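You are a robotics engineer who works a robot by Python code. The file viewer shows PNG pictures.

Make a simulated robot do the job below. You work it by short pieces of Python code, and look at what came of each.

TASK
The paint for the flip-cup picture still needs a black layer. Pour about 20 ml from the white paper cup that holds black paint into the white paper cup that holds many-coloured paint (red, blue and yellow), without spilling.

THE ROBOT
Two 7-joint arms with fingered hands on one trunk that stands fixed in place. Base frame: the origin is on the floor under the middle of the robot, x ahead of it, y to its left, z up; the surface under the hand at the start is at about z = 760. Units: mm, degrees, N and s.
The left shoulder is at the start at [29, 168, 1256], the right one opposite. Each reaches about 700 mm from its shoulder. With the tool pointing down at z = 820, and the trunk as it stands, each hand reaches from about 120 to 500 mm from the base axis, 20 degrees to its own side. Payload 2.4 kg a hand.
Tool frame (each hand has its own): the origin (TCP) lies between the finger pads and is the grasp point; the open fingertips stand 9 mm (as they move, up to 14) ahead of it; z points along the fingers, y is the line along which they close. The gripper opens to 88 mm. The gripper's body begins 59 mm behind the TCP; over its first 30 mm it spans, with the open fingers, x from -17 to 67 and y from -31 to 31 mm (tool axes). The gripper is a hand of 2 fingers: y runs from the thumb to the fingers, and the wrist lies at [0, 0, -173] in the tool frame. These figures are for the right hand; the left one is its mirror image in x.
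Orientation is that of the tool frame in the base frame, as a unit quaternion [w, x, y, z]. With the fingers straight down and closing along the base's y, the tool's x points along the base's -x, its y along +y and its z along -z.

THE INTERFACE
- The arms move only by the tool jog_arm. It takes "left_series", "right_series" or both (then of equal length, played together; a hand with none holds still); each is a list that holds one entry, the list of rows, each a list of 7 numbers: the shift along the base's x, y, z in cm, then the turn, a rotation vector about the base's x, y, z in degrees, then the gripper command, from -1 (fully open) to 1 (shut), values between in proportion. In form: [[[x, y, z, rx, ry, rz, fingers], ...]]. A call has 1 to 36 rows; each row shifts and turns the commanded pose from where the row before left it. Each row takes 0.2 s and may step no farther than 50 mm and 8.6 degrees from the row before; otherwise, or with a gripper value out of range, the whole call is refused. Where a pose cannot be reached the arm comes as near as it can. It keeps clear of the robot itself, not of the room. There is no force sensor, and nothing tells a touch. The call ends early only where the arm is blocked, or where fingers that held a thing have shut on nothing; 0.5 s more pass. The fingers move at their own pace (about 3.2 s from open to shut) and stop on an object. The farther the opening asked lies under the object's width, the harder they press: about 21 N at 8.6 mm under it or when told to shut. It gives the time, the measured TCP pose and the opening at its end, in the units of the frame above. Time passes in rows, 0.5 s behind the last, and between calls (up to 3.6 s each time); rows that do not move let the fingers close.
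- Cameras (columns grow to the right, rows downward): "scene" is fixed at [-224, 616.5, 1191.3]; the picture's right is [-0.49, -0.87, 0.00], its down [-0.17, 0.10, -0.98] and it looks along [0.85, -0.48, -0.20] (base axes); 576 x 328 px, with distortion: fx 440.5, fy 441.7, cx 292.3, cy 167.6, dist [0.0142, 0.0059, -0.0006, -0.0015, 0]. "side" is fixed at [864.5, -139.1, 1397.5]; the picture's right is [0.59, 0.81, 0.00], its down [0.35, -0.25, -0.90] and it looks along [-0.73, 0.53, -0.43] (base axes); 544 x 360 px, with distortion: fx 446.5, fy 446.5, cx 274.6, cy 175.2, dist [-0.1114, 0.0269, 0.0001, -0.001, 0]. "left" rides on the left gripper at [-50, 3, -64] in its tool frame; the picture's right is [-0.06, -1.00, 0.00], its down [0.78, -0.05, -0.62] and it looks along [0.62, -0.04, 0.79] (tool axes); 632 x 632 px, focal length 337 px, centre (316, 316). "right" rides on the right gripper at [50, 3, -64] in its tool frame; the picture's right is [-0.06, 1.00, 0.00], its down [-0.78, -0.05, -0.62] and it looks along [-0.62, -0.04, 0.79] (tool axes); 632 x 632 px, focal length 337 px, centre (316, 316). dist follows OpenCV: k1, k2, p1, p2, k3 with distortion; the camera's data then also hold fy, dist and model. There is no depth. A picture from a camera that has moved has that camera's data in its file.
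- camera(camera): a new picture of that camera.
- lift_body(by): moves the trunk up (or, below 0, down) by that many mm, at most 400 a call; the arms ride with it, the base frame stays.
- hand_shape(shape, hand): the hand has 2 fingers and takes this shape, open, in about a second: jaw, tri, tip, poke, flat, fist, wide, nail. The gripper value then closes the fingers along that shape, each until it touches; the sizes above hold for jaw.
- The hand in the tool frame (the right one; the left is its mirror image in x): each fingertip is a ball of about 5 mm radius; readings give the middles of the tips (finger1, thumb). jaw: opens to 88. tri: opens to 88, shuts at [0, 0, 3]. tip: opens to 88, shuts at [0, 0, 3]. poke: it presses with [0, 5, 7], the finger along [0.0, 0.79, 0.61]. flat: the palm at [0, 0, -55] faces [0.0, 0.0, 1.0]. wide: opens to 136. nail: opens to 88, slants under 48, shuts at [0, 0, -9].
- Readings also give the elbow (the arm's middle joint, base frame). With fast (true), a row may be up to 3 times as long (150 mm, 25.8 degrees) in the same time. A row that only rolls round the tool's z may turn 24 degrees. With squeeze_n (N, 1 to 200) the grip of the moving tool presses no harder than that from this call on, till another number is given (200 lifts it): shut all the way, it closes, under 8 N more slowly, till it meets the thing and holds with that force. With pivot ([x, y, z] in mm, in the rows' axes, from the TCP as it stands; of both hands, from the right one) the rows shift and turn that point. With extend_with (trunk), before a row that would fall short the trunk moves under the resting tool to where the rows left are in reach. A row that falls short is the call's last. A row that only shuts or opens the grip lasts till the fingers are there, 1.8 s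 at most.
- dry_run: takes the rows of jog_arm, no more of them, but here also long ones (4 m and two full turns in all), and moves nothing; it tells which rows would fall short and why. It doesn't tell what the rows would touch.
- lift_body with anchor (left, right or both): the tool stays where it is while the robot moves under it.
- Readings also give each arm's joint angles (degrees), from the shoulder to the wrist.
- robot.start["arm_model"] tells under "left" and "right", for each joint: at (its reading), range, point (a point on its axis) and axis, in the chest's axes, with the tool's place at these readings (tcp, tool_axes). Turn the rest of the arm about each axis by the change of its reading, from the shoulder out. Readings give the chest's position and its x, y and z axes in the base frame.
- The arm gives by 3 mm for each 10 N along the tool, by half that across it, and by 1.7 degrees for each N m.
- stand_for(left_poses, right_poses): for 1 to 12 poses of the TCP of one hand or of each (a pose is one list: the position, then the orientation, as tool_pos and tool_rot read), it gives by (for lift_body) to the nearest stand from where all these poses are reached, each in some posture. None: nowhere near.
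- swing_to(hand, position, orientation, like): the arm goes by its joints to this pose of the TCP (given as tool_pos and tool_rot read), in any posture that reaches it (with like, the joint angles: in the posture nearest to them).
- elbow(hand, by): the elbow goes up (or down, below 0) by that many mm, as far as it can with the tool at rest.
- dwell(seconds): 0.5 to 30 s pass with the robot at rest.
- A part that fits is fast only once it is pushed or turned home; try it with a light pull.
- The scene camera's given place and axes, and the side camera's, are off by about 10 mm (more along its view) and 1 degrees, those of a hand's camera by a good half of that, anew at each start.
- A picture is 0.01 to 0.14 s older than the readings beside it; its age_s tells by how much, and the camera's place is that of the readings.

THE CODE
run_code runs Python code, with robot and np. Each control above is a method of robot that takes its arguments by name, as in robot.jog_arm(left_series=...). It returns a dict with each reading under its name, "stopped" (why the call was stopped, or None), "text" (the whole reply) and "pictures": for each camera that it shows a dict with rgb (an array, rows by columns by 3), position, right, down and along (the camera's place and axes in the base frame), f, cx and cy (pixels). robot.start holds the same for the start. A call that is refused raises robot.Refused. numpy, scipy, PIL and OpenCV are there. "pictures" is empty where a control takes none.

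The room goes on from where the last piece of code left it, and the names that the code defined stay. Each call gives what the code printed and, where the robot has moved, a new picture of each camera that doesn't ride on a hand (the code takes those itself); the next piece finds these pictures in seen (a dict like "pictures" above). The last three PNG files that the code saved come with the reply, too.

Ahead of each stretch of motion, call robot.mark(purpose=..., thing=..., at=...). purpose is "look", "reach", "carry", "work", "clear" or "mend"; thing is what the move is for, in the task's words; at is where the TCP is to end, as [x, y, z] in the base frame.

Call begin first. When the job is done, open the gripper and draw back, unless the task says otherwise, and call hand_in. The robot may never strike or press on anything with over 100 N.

Request:
begin()

```text
The code runs in /workdir/runs/start0.
clock: 0.0
left_tool_pos: [257.9, 374.2, 1187.0]
left_tool_rot: [-0.001, 0.0, 1.0, 0.0]
left_grip_width: 88.0
left_shape: jaw
left_fingertips: [[-0.2, 48.7, 2.6], [-0.2, -50.8, 3.2]]
left_joint angles: [-35.4, 85.4, 64.2, 115.7, 98.7, -115.5, 114.0]
left_elbow: [41.6, 436.2, 1248.9]
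right_tool_pos: [358.1, 2.6, 1126.0]
right_tool_rot: [-0.001, 0.0, 1.0, -0.002]
right_grip_width: 87.9
right_shape: jaw
right_fingertips: [[-0.4, 49.7, 3.9], [0.5, -48.5, 3.0]]
right_joint angles: [77.0, 16.1, -62.4, 102.2, 79.6, -115.3, -9.8]
right_elbow: [291.9, -216.8, 1197.0]
trunk travel left (down, up): [-485.0, 365.0]
chest position: [12.9, 2.8, 1255.2]
chest axes: [[0.9993, 0.0003, -0.0367], [-0.0004, 1.0, -0.0016], [0.0367, 0.0016, 0.9993]]
at 0 s; pictures: scene, side
```

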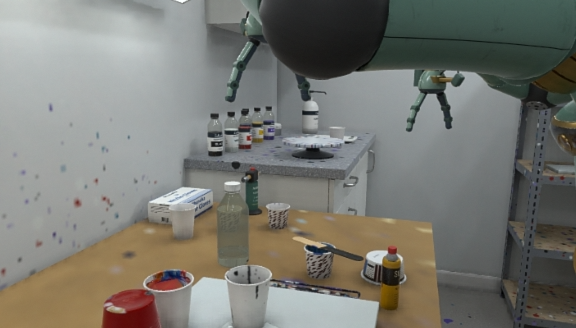

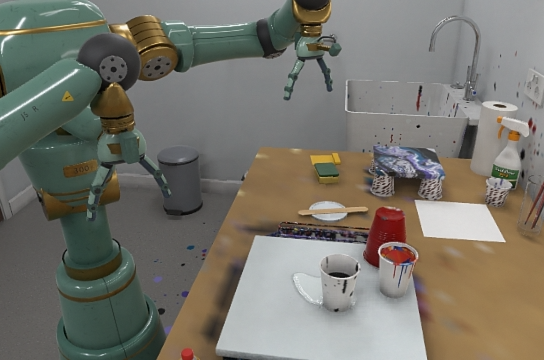

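```python
from PIL import Image
import cv2, json
print(robot.start.keys())
print(robot.start['arm_model'])
P={}
for c in ['scene','side','left','right']:
    r=robot.camera(camera=c)
    p=r['pictures'][c]; P[c]=p
    print(c,{k:v for k,v in p.items() if k!='rgb'})
    Image.fromarray(p['rgb']).save(f'{c}0.png')
def up(p,box,s,name):
    im=Image.fromarray(p['rgb']).crop(box); im=im.resize((im.width*s,im.height*s),Image.BICUBIC); im.save(name)
up(P['side'],(270,180,450,330),6,'a.png')
Image.fromarray(P['left']['rgb']).save('l.png');Image.fromarray(P['right']['rgb']).save('r.png')
```

```text
dict_keys(['stopped', 'text', 'clock', 'left_tool_pos', 'left_tool_rot', 'left_grip_width', 'left_shape', 'left_fingertips', 'left_joint angles', 'left_elbow', 'right_tool_pos', 'right_tool_rot', 'right_grip_width', 'right_shape', 'right_fingertips', 'right_joint angles', 'right_elbow', 'trunk travel left (down, up)', 'chest position', 'chest axes', 'pictures', 'arm_model'])
{'left': {'at': [-35.4, 85.39, 64.17, 115.74, 98.66, -115.53, 114.04], 'range': [[-66.0, 170.0], [-23.0, 147.0], [-147.0, 147.0], [2.0, 144.0], [-164.0, 164.0], [-115.0, 115.0], [-172.0, 172.0]], 'point': [[16.6, 101.7, 0.5], [16.6, 165.8, 0.6], [12.8, 246.7, -4.6], [28.0, 437.4, -3.5], [101.7, 433.5, 37.5], [238.7, 370.9, 115.8], [240.8, 371.1, 60.8]], 'axis': [[0.0001, -1.0, -0.0016], [0.8167, 0.001, -0.5771], [0.0465, -0.9969, 0.0641], [0.4845, -0.0336, -0.8742], [-0.8071, 0.3683, -0.4615], [-0.4066, -0.9134, -0.018], [-0.0385, -0.0026, 0.9993]], 'slides': [False, False, False, False, False, False, False], 'tcp': [245.4, 371.4, -57.2], 'tool_axes': [[-0.9993, -0.0004, -0.0385], [-0.0005, 1.0, 0.0026], [0.0385, 0.0026, -0.9993]]}, 'right': {'at': [76.99, 16.06, -62.44, 102.19, 79.6, -115.29, -9.8], 'range': [[-66.0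, 170.0], [-23.0, 147.0], [-147.0, 147.0], [2.0, 144.0], [-164.0, 164.0], [-115.0, 115.0], [-172.0, 172.0]], 'point': [[16.6, -105.7, 0.1], [16.6, -169.8, 0.0], [92.6, -192.2, -17.3], [279.3, -221.1, -46.9], [317.3, -152.5, -15.7], [340.5, -1.3, 58.0], [342.6, -1.3, 3.0]], 'axis': [[0.0001, -1.0, -0.0016], [-0.2224, 0.0015, -0.975], [0.9369, -0.2763, -0.2142], [0.0724, -0.446, 0.8921], [0.1364, 0.8905, 0.4341], [0.9848, -0.1693, 0.0377], [0.0385, 0.0015, -0.9993]], 'slides': [False, False, False, False, False, False, False], 'tcp': [347.2, -1.1, -115.0], 'tool_axes': [[-0.9993, -0.0008, -0.0385], [-0.0009, 1.0, 0.0015], [0.0385, 0.0015, -0.9993]]}}
scene {'position': array([-224. ,  616.5, 1191.3]), 'right': array([-0.495 , -0.8689,  0.    ]), 'down': array([-0.1732,  0.0987, -0.9799]), 'along': array([ 0.8515, -0.485 , -0.1994]), 'f': 440.5, 'cx': 292.3, 'cy': 167.6, 'fy': 441.7, 'dist': array([ 0.0142,  0.0059, -0.0006, -0.0015,  0.    ]), 'model': 'radial', 'age_s': 0.097}
side {'position': array([ 864.5, -139.1, 1397.5]), 'right': array([0.5898, 0.8075, 0.    ]), 'down': array([ 0.3479, -0.2541, -0.9024]), 'along': array([-0.7288,  0.5323, -0.4308]), 'f': 446.5, 'cx': 274.6, 'cy': 175.2, 'fy': 446.5, 'dist': array([-1.114e-01,  2.690e-02,  1.000e-04, -1.000e-03,  0.000e+00]), 'model': 'radial', 'age_s': 0.113}
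left {'position': array([ 310.3,  377.5, 1253.2]), 'right': array([ 6.20e-02, -9.98e-01,  9.00e-04]), 'down': array([-0.7836, -0.0481,  0.6193]), 'along': array([-0.6181, -0.0392, -0.7851]), 'f': 336.8, 'cx': 316.0, 'cy': 316.0, 'age_s': 0.092}
right {'position': array([ 308.3,    5.1, 1191.8]), 'right': array([ 0.0605,  0.9982, -0.0021]), 'down': array([ 0.7841, -0.0462,  0.6189]), 'along': array([ 0.6177, -0.039 , -0.7855]), 'f': 336.8, 'cx': 316.0, 'cy': 316.0, 'age_s': 0.097}
at 0 s; pictures: a.png, l.png, r.png
```

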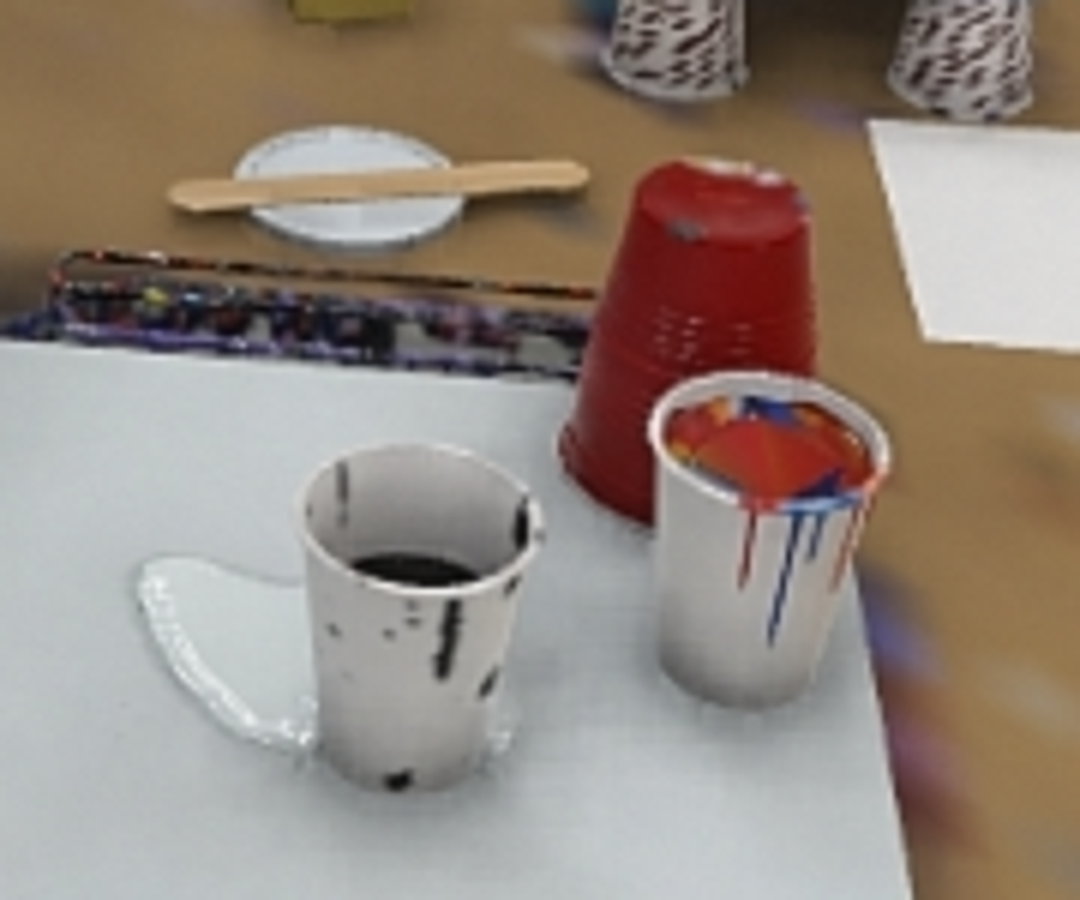

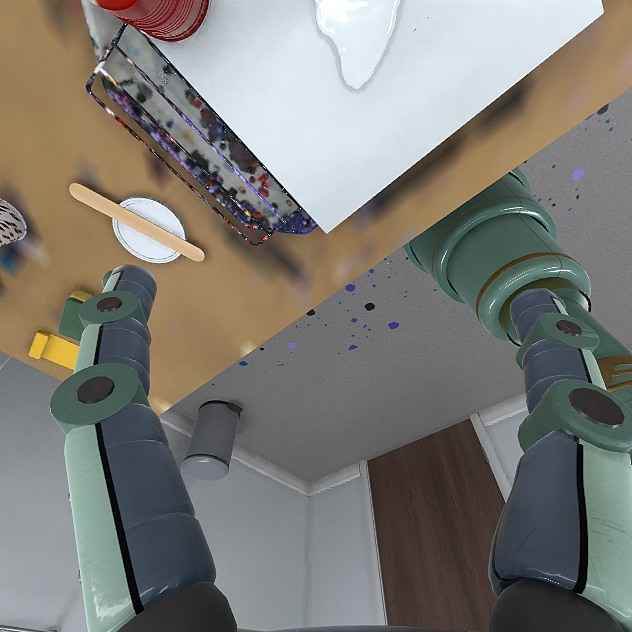

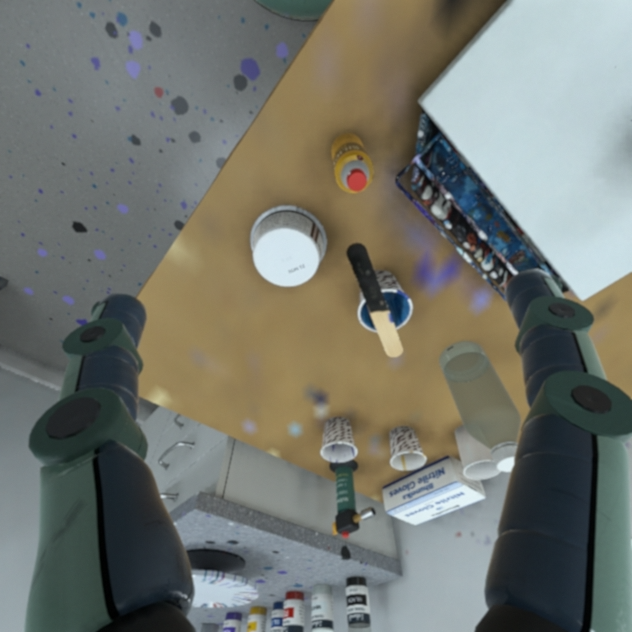

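```python
def avg(c,n=8):
    ps=[robot.camera(camera=c)['pictures'][c] for i in range(n)]
    p=dict(ps[0]); p['rgb']=np.mean([q['rgb'].astype(float) for q in ps],0).round().astype(np.uint8); return p
for c in ['scene','side']: P[c]=avg(c,6)
print(robot.camera(camera='side')['text'])
up(P['scene'],(90,238,290,328),7,'a.png')
up(P['side'],(300,230,430,320),10,'b.png')
up(P['side'],(0,0,544,360),3,'c.png')
```

```text
taken
at 0 s; pictures: a.png, b.png, c.png
```

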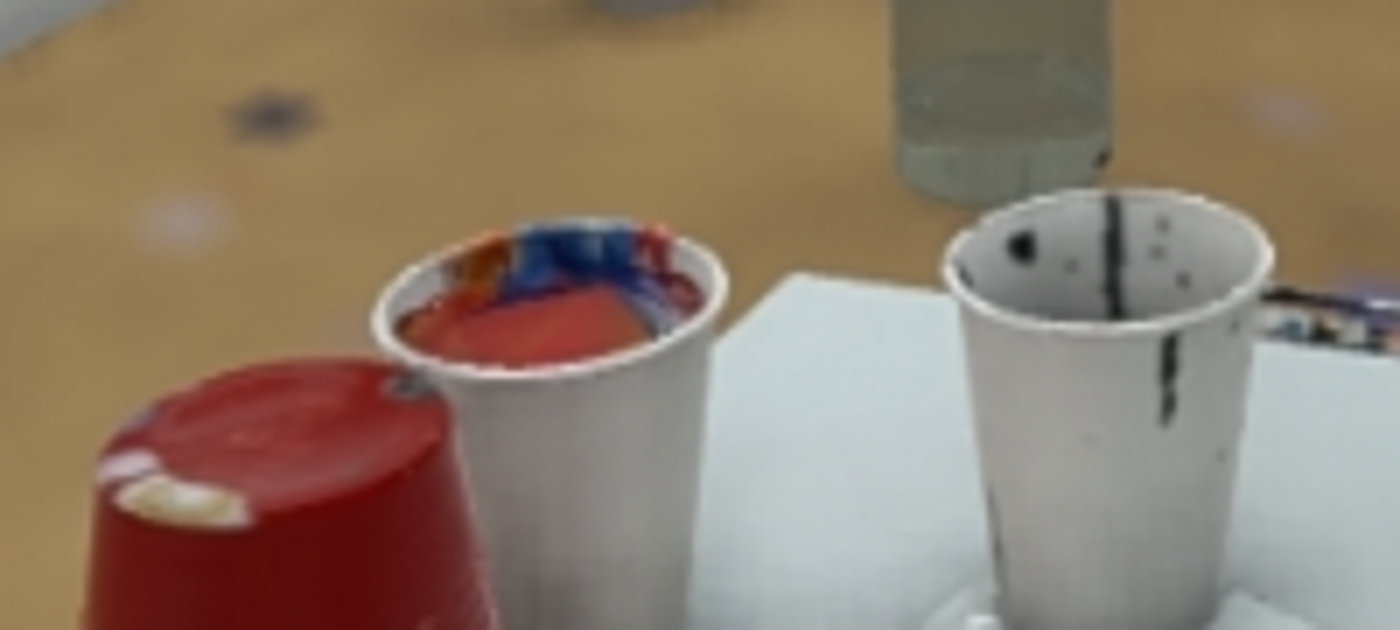

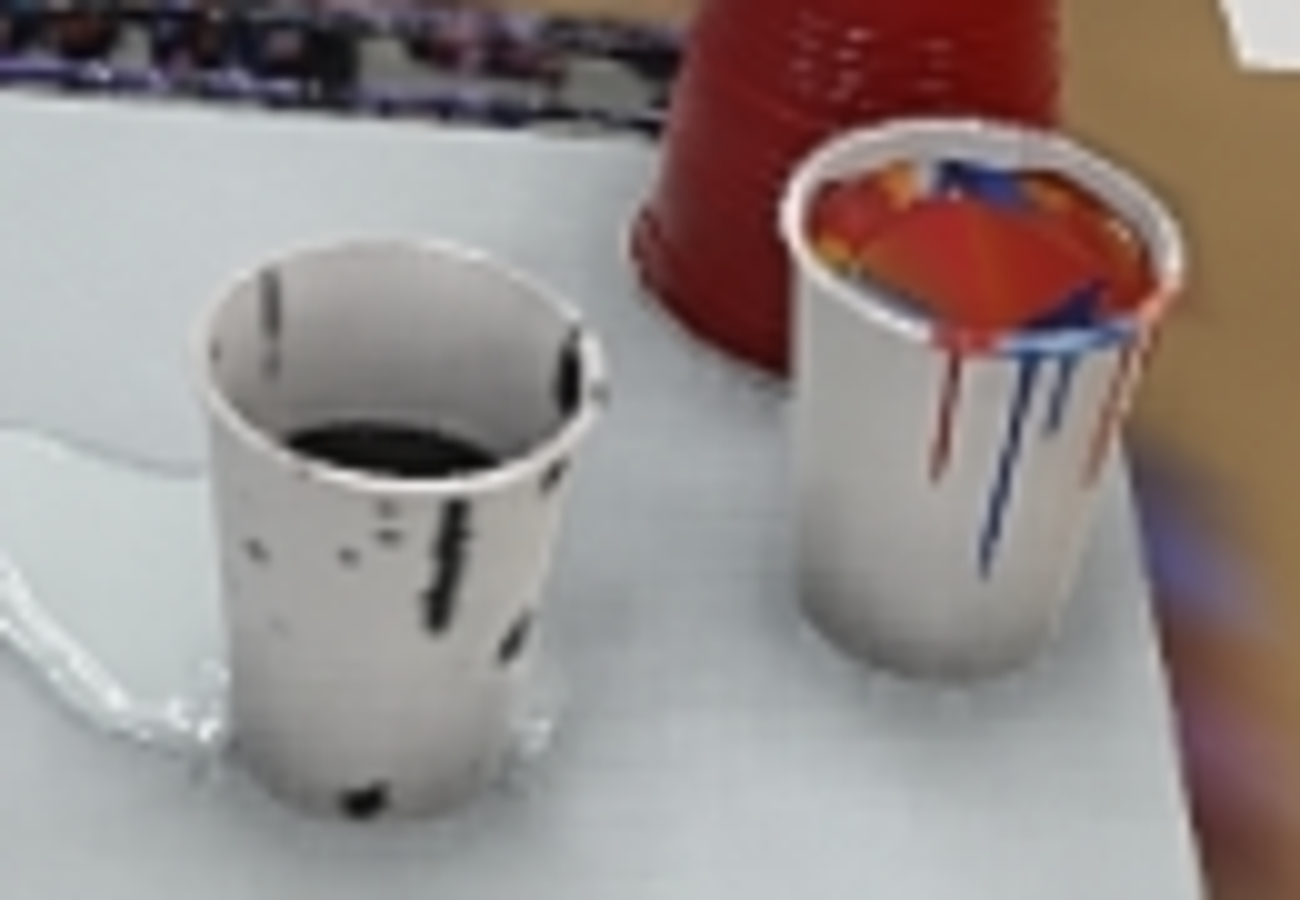

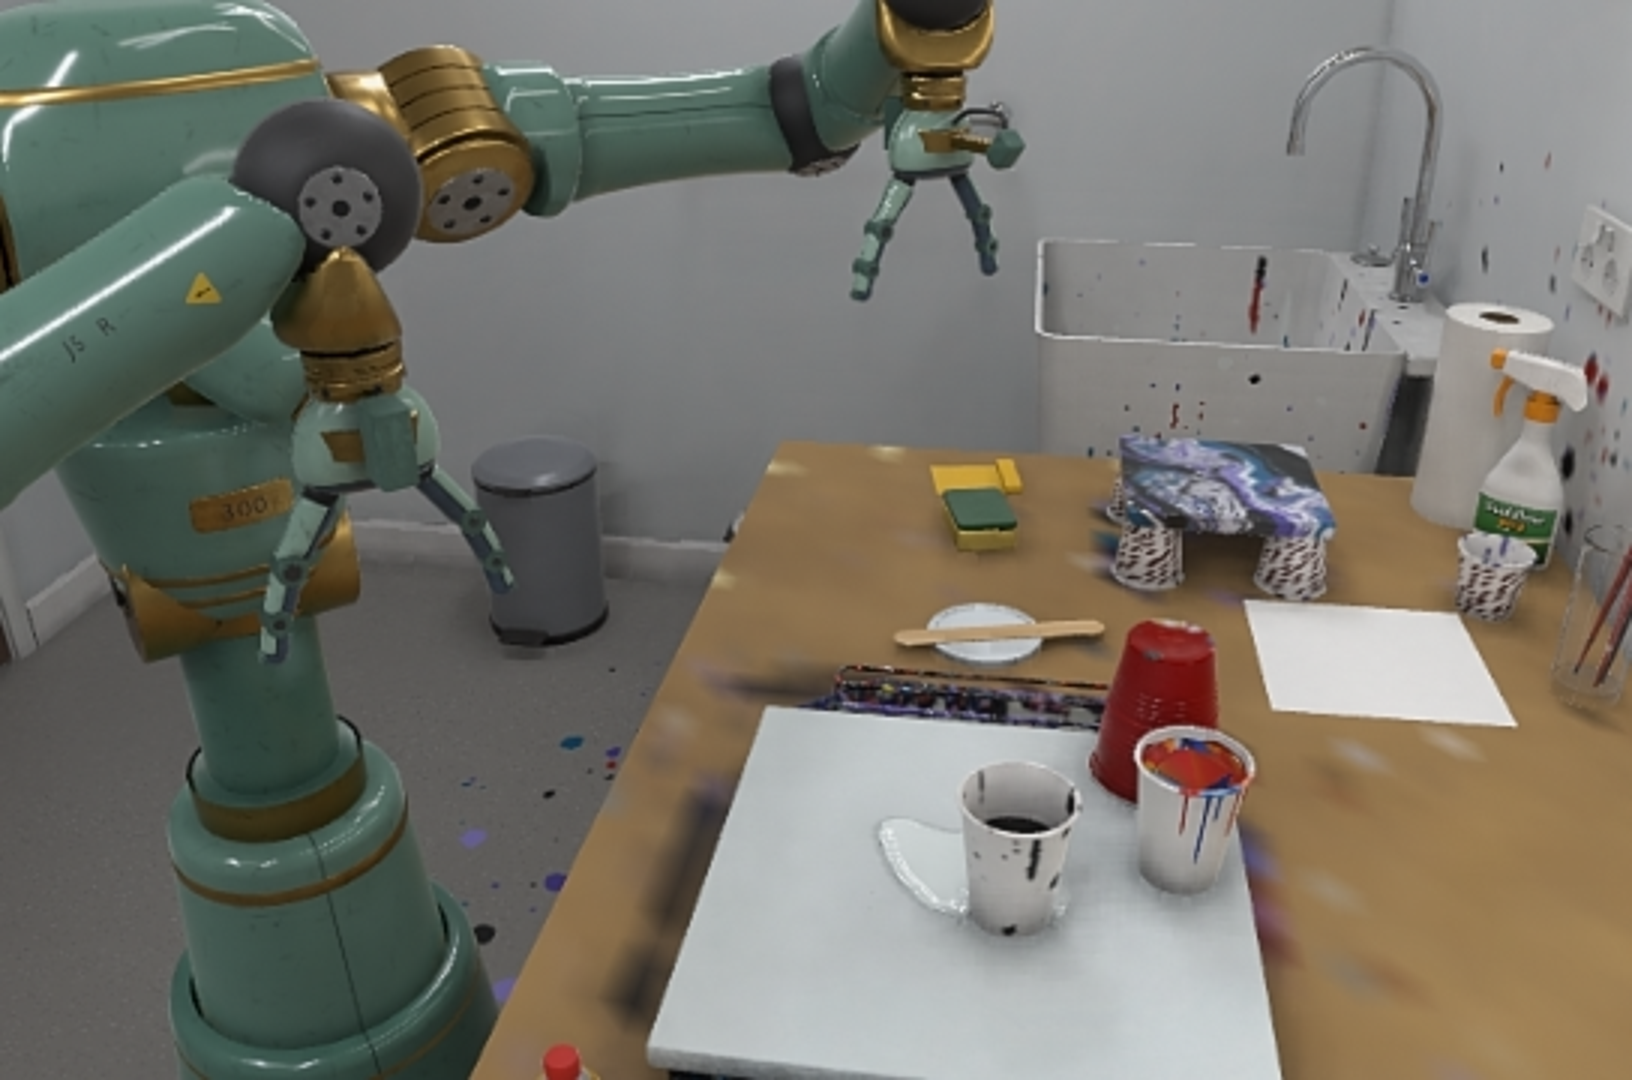

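```python
from scipy.spatial.transform import Rotation as Rot
from scipy.optimize import least_squares
def K(p): return np.array([[p['f'],0,p['cx']],[0,p.get('fy',p['f']),p['cy']],[0,0,1.]])
def D(p): return np.array(p.get('dist',np.zeros(5)),float)
def Rc(p):
    M=np.array([p['right'],p['down'],p['along']],float); u,s,v=np.linalg.svd(M); return u@v
def proj(p,X):
    X=np.atleast_2d(np.array(X,float)); Y=(X-p['position'])@Rc(p).T
    return cv2.projectPoints(Y,np.zeros(3),np.zeros(3),K(p),D(p))[0][:,0]
def ray(p,uv):
    n=cv2.undistortPoints(np.array([[uv]],float),K(p),D(p))[0,0]; d=Rc(p).T@np.array([n[0],n[1],1]); return d/np.linalg.norm(d)
def atz(p,uv,z):
    d=ray(p,uv); return p['position']+d*(z-p['position'][2])/d[2]
def tri(obs):
    A=np.zeros((3,3));b=np.zeros(3)
    for p,uv in obs:
        d=ray(p,uv);M=np.eye(3)-np.outer(d,d);A+=M;b+=M@p['position']
    X=np.linalg.solve(A,b); return X,[np.round(proj(p,X)[0]-uv,1) for p,uv in obs]
np.set_printoptions(precision=2,suppress=True,linewidth=150)
sc,sd,L,R=P['scene'],P['side'],P['left'],P['right']
print('black rim',tri([(sc,(90+1108/7,238+260/7)),(sd,(300+400/10,230+365/10))]))
print('col rim',tri([(sc,(90+551/7,238+299/7)),(sd,(300+983/10,230+235/10))]))
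print('red top',tri([(sc,(90+275/7,238+435/7)),(sd,(270+720/6,180+200/6))]))
print('corner A',tri([(L,(327,233)),(sd,(765/3,707/3))]))
print('corner B',tri([(L,(604,12)),(sd,(648/3,1048/3)),(R,(419,101))]))
print('corner C',tri([(sc,(90+795/7,238+273/7)),(R,(582,301))]))
def q2R(q): return Rot.from_quat([q[1],q[2],q[3],q[0]]).as_matrix()
def R2q(M): q=Rot.from_matrix(M).as_quat(); return [q[3],q[0],q[1],q[2]]
for h in ['left','right']:
    s=robot.start; T=np.array(s[h+'_tool_pos'])+np.array(s[h+'_fingertips'])@q2R(s[h+'_tool_rot']).T
    print(h,T,proj(sd,T)*3,proj(sc,T)*3)
up(sc,(0,0,576,328),3,'a.png')
```

```text
black rim (array([387.39, 355.33, 882.61]), [array([-3.1, -1. ]), array([-2.7,  0.8])])
col rim (array([429.74, 471.64, 884.84]), [array([-3.4, -1.9]), array([-2.7,  1.6])])
red top (array([344.27, 542.3 , 910.78]), [array([-3.7, -2.3]), array([-2.2,  1.5])])
corner A (array([112.32, 350.43, 810.87]), [array([-0.8, -1.1]), array([-0.7, -0.3])])
corner B (array([357.1 , 100.82, 806.45]), [array([-5.9,  0.2]), array([-3. , -1.7]), array([-1.4,  5.5])])
corner C (array([604.93, 360.17, 796.61]), [array([-2.4, -3.3]), array([-4. , -4.9])])
left [[ 258.09  422.9  1184.4 ]
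 [ 258.09  323.4  1183.8 ]] [[977.49 267.46]
 [850.82 293.54]] [[692.58 251.24]
 [915.15 251.3 ]]
right [[ 358.49   52.28 1121.9 ]
 [ 357.59  -45.91 1123.2 ]] [[498.69 579.92]
 [275.98 641.92]] [[1217.54  352.83]
 [1335.19  343.85]]
at 0 s; pictures: a.png
```

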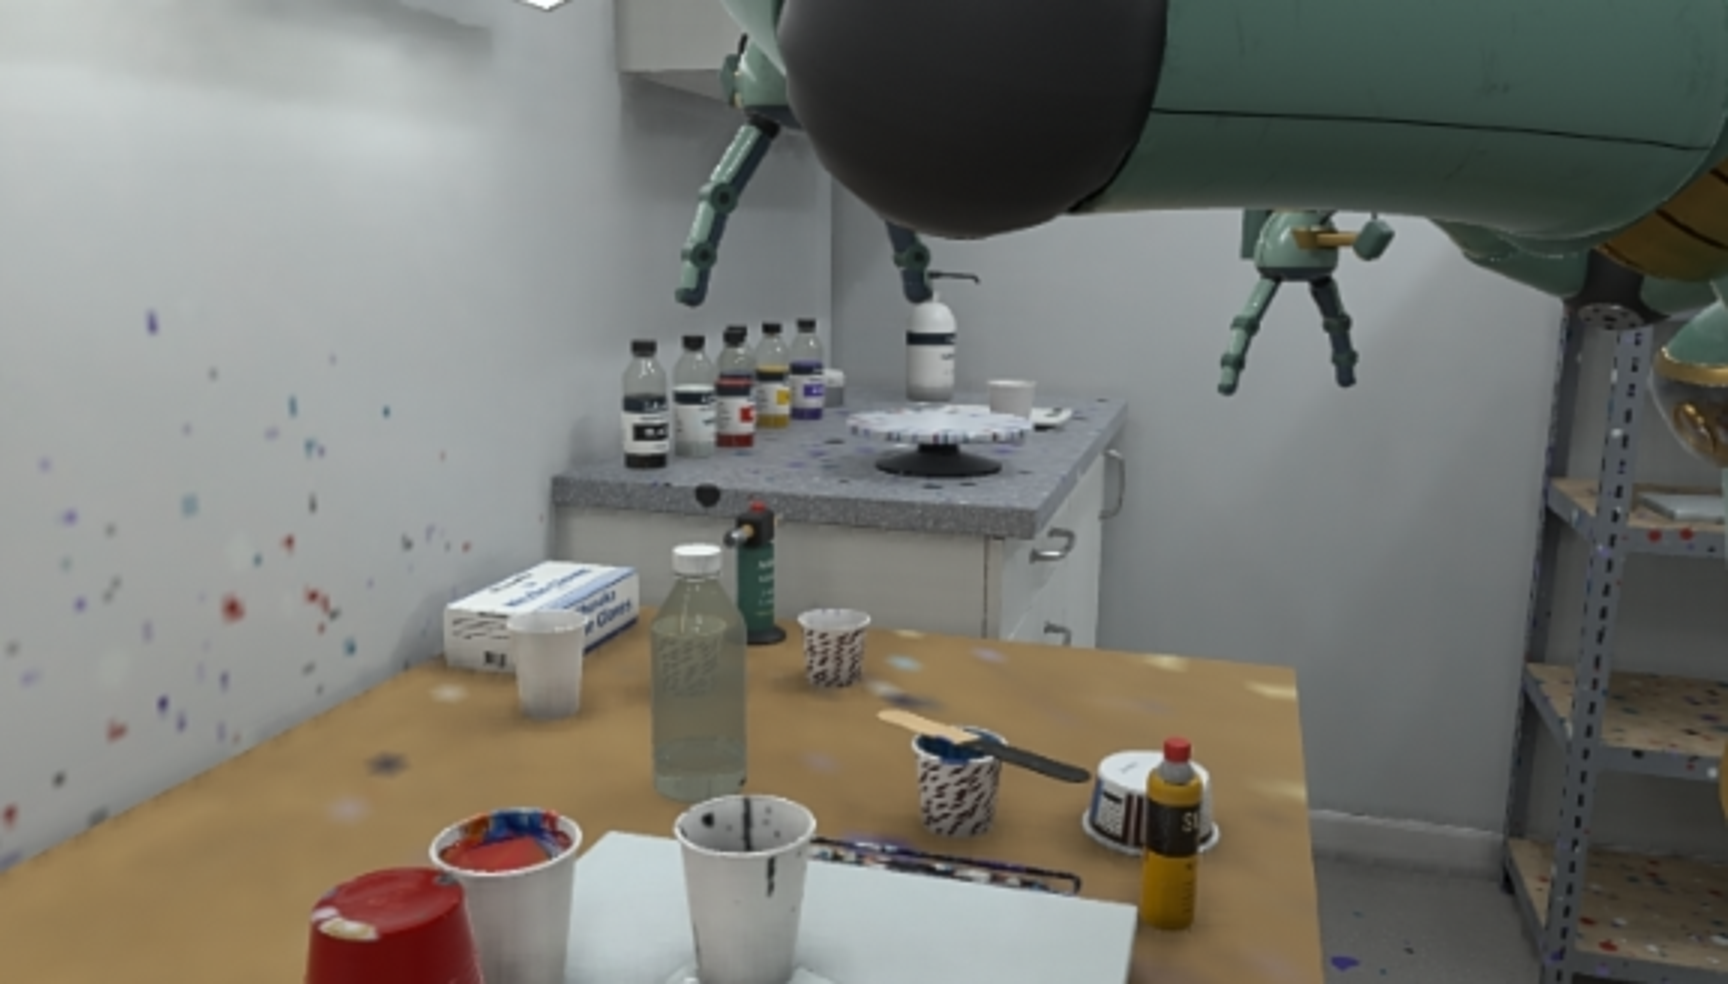

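```python
from PIL import ImageDraw
def tiles(items,name,h=20,s=10,cols=4):
    n=len(items); W=2*h*s; rows=(n+cols-1)//cols
    out=Image.new('RGB',(W*cols,W*rows))
    for i,(p,(u,v)) in enumerate(items):
        u=int(u);v=int(v)
        im=Image.fromarray(p['rgb']).crop((u-h,v-h,u+h,v+h)).resize((W,W),Image.BICUBIC)
        d=ImageDraw.Draw(im); d.line([(W/2-6,W/2),(W/2+6,W/2)],fill='magenta'); d.line([(W/2,W/2-6),(W/2,W/2+6)],fill='magenta'); d.text((3,3),f'{i}: {u},{v}',fill='yellow')
        out.paste(im,((i%cols)*W,(i//cols)*W))
    out.save(name)
tiles([(sd,(330,89)),(sd,(287,97)),(sd,(167,194)),(sd,(91,216)),(sc,(230,98)),(sc,(306,97)),(sc,(409,129)),(sc,(449,126))],'a.png')
tiles([(sd,(255,236)),(L,(327,233)),(sd,(216,349)),(L,(604,12)),(R,(419,101)),(sc,(379,302)),(sc,(203,277)),(R,(582,301)),(sc,(392,248)),(R,(357,181)),(sd,(187,352))],'b.png')
tiles([(L,(130,280)),(L,(535,300)),(R,(120,310)),(R,(532,288))],'c.png',h=50,s=4)
for h,p in [('left',L),('right',R)]:
    s=robot.start; T=np.array(s[h+'_tool_pos'])+np.array(s[h+'_fingertips'])@q2R(s[h+'_tool_rot']).T
    print(h,proj(p,T))
```

```text
left [[122.25 300.52]
 [508.1  318.01]]
right [[517.43 291.62]
 [129.53 310.34]]
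at 0 s; pictures: a.png, b.png, c.png
```

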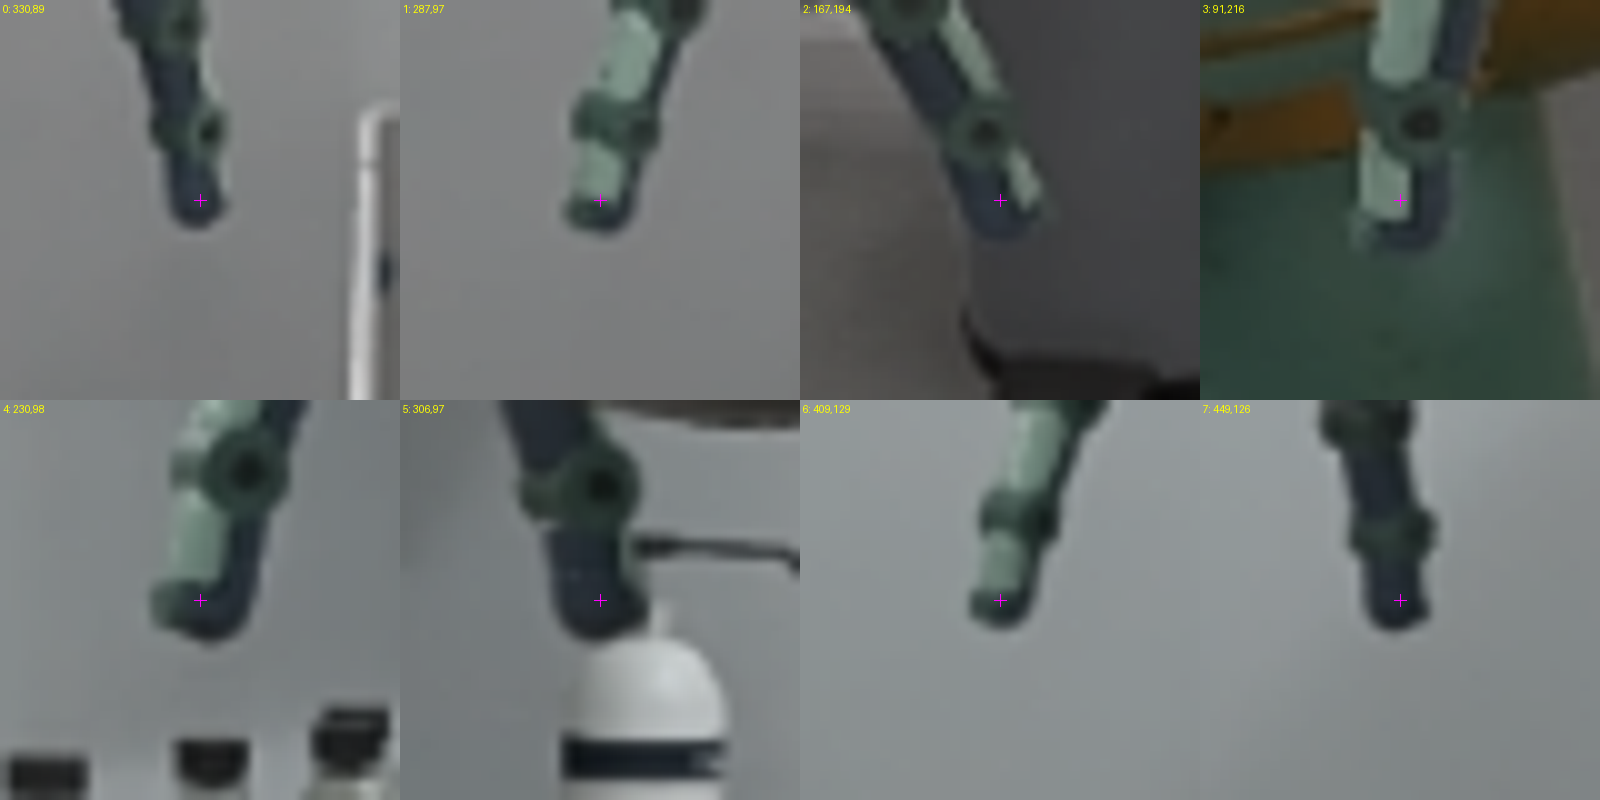

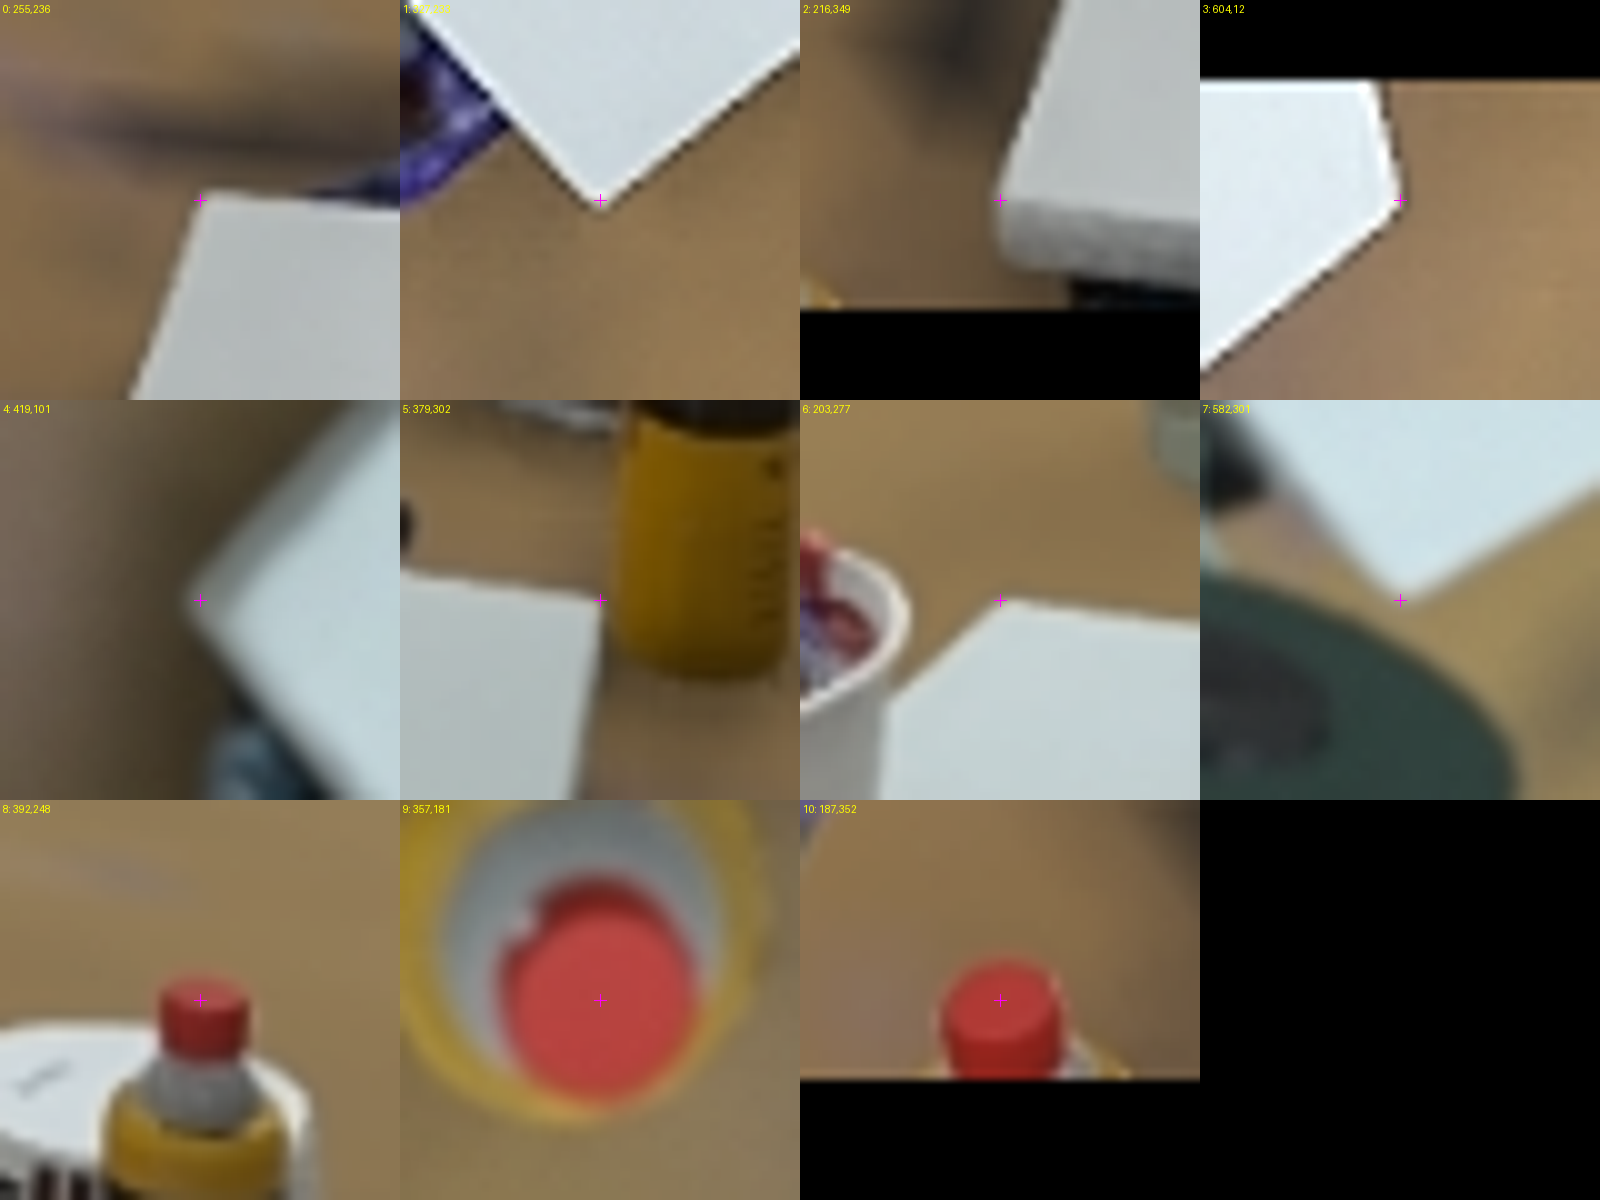

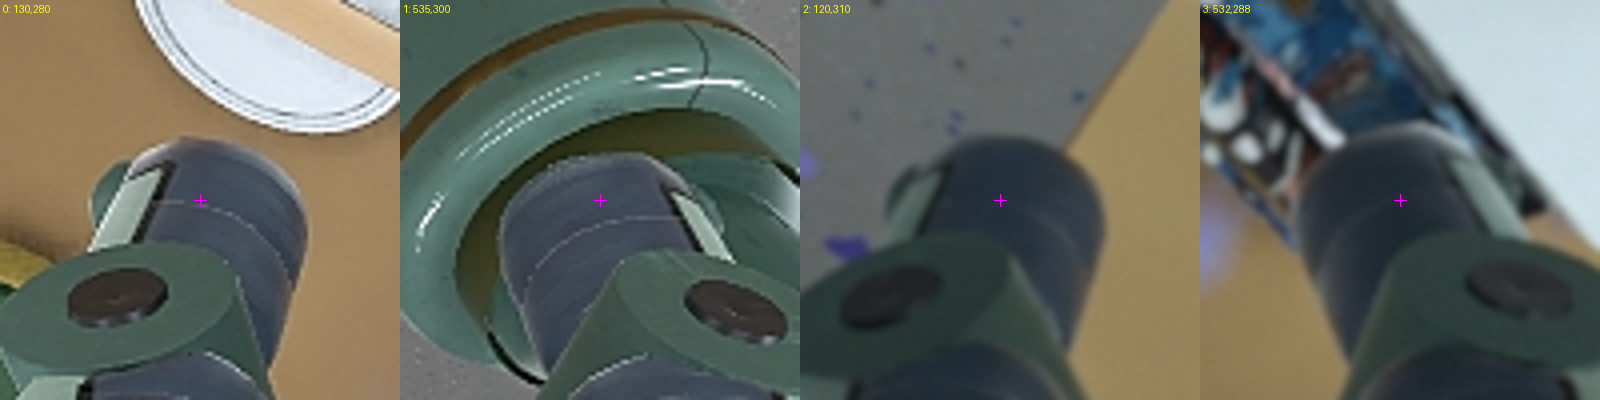

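```python
def adj(p,x):
    q=dict(p); M=Rc(p); q['position']=p['position']+M.T@x[:3]; M2=Rot.from_rotvec(np.radians(x[3:6])).as_matrix()@M
    q['right'],q['down'],q['along']=M2; return q
s=robot.start
tipW={h:np.array(s[h+'_tool_pos'])+np.array([[0,49.3,3],[0,-49.6,3]])@q2R(s[h+'_tool_rot']).T for h in ['left','right']}
names=['scene','side','left','right']
known=[('side',sd,tipW['left'][0],(329.5,89.2),.7),('side',sd,tipW['left'][1],(287.4,97.8),.7),('side',sd,tipW['right'][0],(167,194.4),.8),('side',sd,tipW['right'][1],(91.5,217.5),1),
('scene',sc,tipW['left'][0],(231,98),1),('scene',sc,tipW['left'][1],(305.6,97),1),('scene',sc,tipW['right'][0],(409.3,129.1),.7),('scene',sc,tipW['right'][1],(448.3,126.5),.7),
('left',L,tipW['left'][0],(132,289),4),('left',L,tipW['left'][1],(535,312),4),('right',R,tipW['right'][0],(531,294),4),('right',R,tipW['right'][1],(121,318),4)]
free={'A':[('side',sd,(255.2,235)),('left',L,(327,234.3))],
'B':[('side',sd,(215.8,348.6)),('left',L,(604.4,13)),('right',R,(421.5,103.5)),('scene',sc,(379.3,301.7))],
'C':[('scene',sc,(203,276.7)),('right',R,(582.3,302))],
'cap':[('scene',sc,(392.4,247.5)),('right',R,(357.3,181.9)),('side',sd,(187.4,352))],
'blk':[('scene',sc,(90+1108/7,238+260/7)),('side',sd,(340,266.5))],
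'col':[('scene',sc,(90+551/7,238+299/7)),('side',sd,(398.3,253.5))]}
def bundle(known,free):
    fk=list(free); X0=np.concatenate([np.zeros(24)]+[tri([(p,uv) for n,p,uv in free[k]])[0] for k in fk])
    def res(x):
        c={n:x[6*i:6*i+6] for i,n in enumerate(names)}; r=[]
        for n in names:
            r+=list(c[n]/(np.array([8,8,14,.8,.8,.8])*(1 if n[0]=='s' else .5)))
        for n,p,X,uv,sg in known: r+=list((proj(adj(p,c[n]),X)[0]-uv)/sg)
        pts={k:x[24+3*i:27+3*i] for i,k in enumerate(fk)}
        for k in fk:
            for n,p,uv in free[k]: r+=list((proj(adj(p,c[n]),pts[k])[0]-uv)/.7)
        r+=[(pts['A'][2]-pts['B'][2])/1,(pts['C'][2]-pts['B'][2])/1]
        return np.array(r)
    o=least_squares(res,X0)
    return {n:o.x[6*i:6*i+6] for i,n in enumerate(names)},{k:o.x[24+3*i:27+3*i] for i,k in enumerate(fk)},o
CAL,pts,o=bundle(known,free)
print(CAL,pts,o.fun,o.cost,sep='\n')
print(np.sqrt(np.diag(np.linalg.inv(o.jac.T@o.jac))))
print(np.linalg.norm(pts['A']-pts['B']),np.linalg.norm(pts['C']-pts['B']))
```

```text
{'scene': array([  4.17, -12.16,   4.  ,  -0.52,   0.5 ,   0.67]), 'side': array([-3.83, -3.98, 10.34,  0.16,  0.08,  0.02]), 'left': array([-5.51,  2.19,  4.23, -0.1 , -0.21,  0.34]), 'right': array([-0.82, -0.82,  3.55, -0.18, -0.05, -0.2 ])}
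{'A': array([104.86, 353.15, 808.77]), 'B': array([354.61, 103.1 , 808.67]), 'C': array([605.21, 356.07, 808.94]), 'cap': array([401.12,  34.96, 884.54]), 'blk': array([393.27, 346.54, 896.78]), 'col': array([431.49, 463.79, 897.31])}
[ 0.52 -1.52  0.29 -0.65  0.63  0.83 -0.48 -0.5   0.74  0.2   0.1   0.03 -1.38  0.55  0.6  -0.24 -0.53  0.85 -0.2  -0.2   0.51 -0.45 -0.14 -0.5
 -0.14 -0.1  -0.42 -0.27  0.53  0.46  0.09 -0.33  0.18 -0.35  0.16  0.03 -0.54 -0.1   0.25  0.04  0.02  0.15 -0.44  0.04 -0.27  0.29 -0.02 -0.26
  0.53  0.49  0.14  0.34 -0.51 -0.21 -0.06 -0.28  0.08 -0.2  -0.15 -0.35 -0.07  0.38 -0.1   0.05  0.14  0.11  0.14  0.09 -0.17  0.02 -0.03 -0.01
 -0.04  0.01  0.13  0.08  0.16 -0.1   0.1   0.28]
6.5867332797060785
[3.55 3.2  5.03 0.26 0.32 0.2  3.89 3.15 2.84 0.25 0.29 0.21 0.91 0.81 1.12 0.26 0.28 0.22 0.87 0.82 1.05 0.28 0.27 0.31 2.44 1.84 2.37 1.62 1.3
 2.13 3.4  2.81 2.36 1.38 1.05 1.71 2.04 2.   1.87 2.17 2.57 2.06]
353.4159376524053 356.0867047313794
at 0 s; pictures: none, as the robot has not moved
```

```python
SD=adj(sd,CAL['side']);SC=adj(sc,CAL['scene']);LL=adj(L,CAL['left']);RR=adj(R,CAL['right'])
def circ(c,r,n=72,M=np.eye(3)):
    t=np.linspace(0,2*np.pi,n+1); return np.array(c)+(r*np.c_[np.cos(t),np.sin(t),0*t])@M.T
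def over(p,box,s,curves,name,dots=False):
    im=Image.fromarray(p['rgb']).crop(box); im=im.resize((im.width*s,im.height*s),Image.BICUBIC); d=ImageDraw.Draw(im)
    for C in curves:
        uv=(proj(p,C)-np.array(box[:2]))*s
        if dots:
            for u,v in uv: d.ellipse([u-1.2,v-1.2,u+1.2,v+1.2],fill='lime')
        else: d.line([tuple(x) for x in uv],fill='lime')
    im.save(name)
b=pts['blk'];c=pts['col']
red=tri([(SC,(90+275/7,238+435/7)),(SD,(270+720/6,180+200/6))]);print(red);red=red[0]
cur=[circ(b,37.5),circ([b[0],b[1],809],26.5),circ([b[0],b[1],850],30.5),circ(c,37.5),circ([c[0],c[1],809],26.5),circ([c[0],c[1],875],33),circ(red,29),circ([red[0],red[1],809],47)]
over(SD,(300,200,430,320),9,cur,'a.png',1);over(SC,(90,238,290,328),7,cur,'b.png',1)
print('bottle',tri([(SC,(697/3,550/3)),(RR,(508,459))]))
print('table',[atz(SD,(u/3,v/3),760) for u,v in [(783,442),(470,1078),(1500,470)]],atz(SC,(1295/3,668/3),760),atz(SC,(0,872/3),760),atz(SC,(430/3,660/3),760))
```

```text
(array([346.4 , 533.89, 921.43]), [array([0.3, 0.2]), array([ 0.2, -0.1])])
bottle (array([748.34, 231.71, 958.92]), [array([0.7, 1.5]), array([1.8, 3.1])])
table [array([-444.37,  745.33,  760.  ]), array([275.15,  23.27, 760.  ]), array([ 148.18, 1415.49,  760.  ])] [ 753.88 -453.06  760.  ] [846.59 721.8  760.  ] [1207.63  361.97  760.  ]
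at 0 s; pictures: a.png, b.png
```

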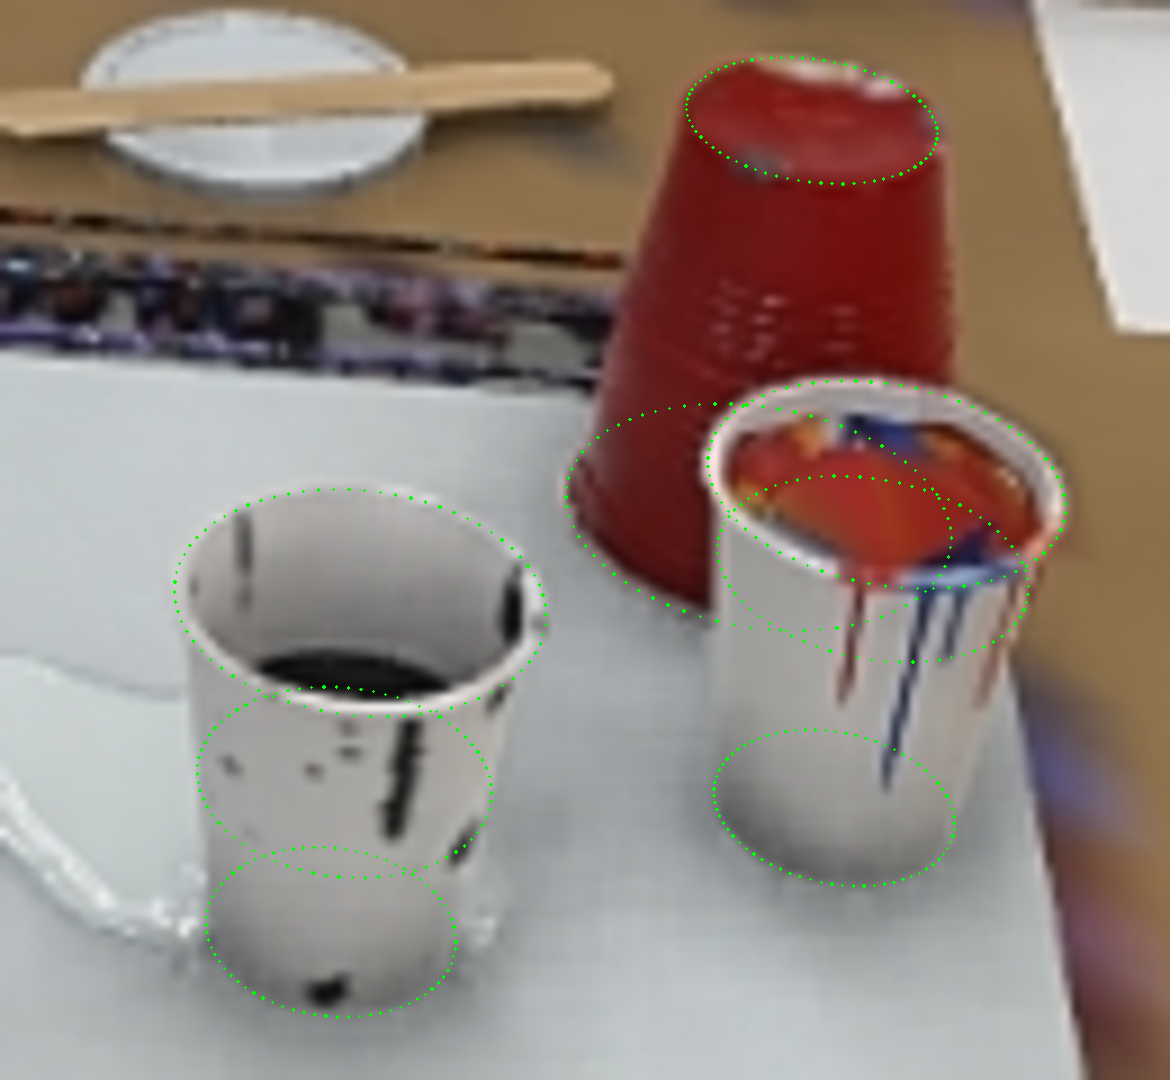

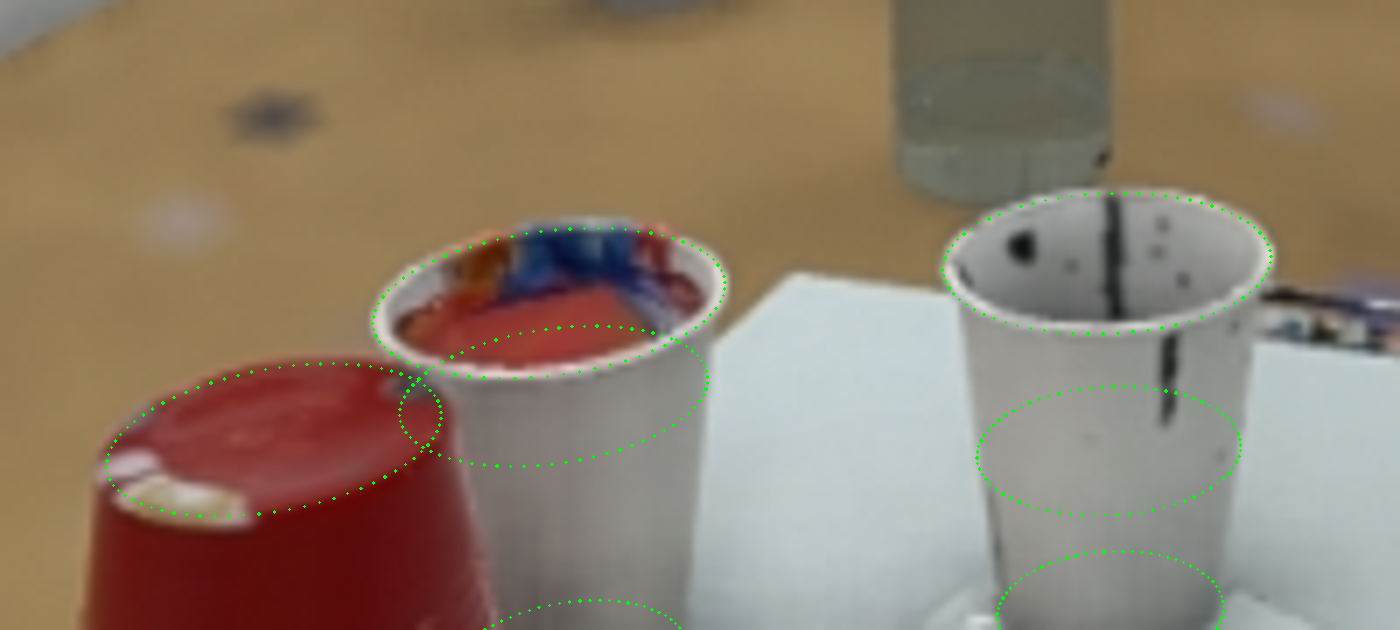

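```python
Rl=q2R(robot.start['left_tool_rot']);Tl=np.array(robot.start['left_tool_pos'])
def toolplane(p,uv,x,Rl=Rl,Tl=Tl):
    o=Rl.T@(p['position']-Tl);d=Rl.T@ray(p,uv);return o+d*(x-o[0])/d[0]
for uv in [(95,390),(109,304),(597,406),(569,328)]: print(toolplane(LL,uv,-8))
for uv in [(760/3,125/3),(726/3,195/3),(234.6,85.2),(306.1,85.6)]: print(toolplane(SC,uv,8))
up(sc,(210,0,330,110),9,'a.png');up(sd,(70,90,190,230),7,'b.png');up(sd,(270,0,360,110),9,'c.png')
```

```text
[ -8.    37.06 -33.31]
[ -8.    44.54 -13.38]
[ -8.   -37.39 -32.2 ]
[ -8.   -44.67 -13.06]
[  8.    24.71 -59.  ]
[  8.    38.82 -33.18]
[  8.    48.07 -10.98]
[  8.   -45.1  -11.03]
at 0 s; pictures: a.png, b.png, c.png
```

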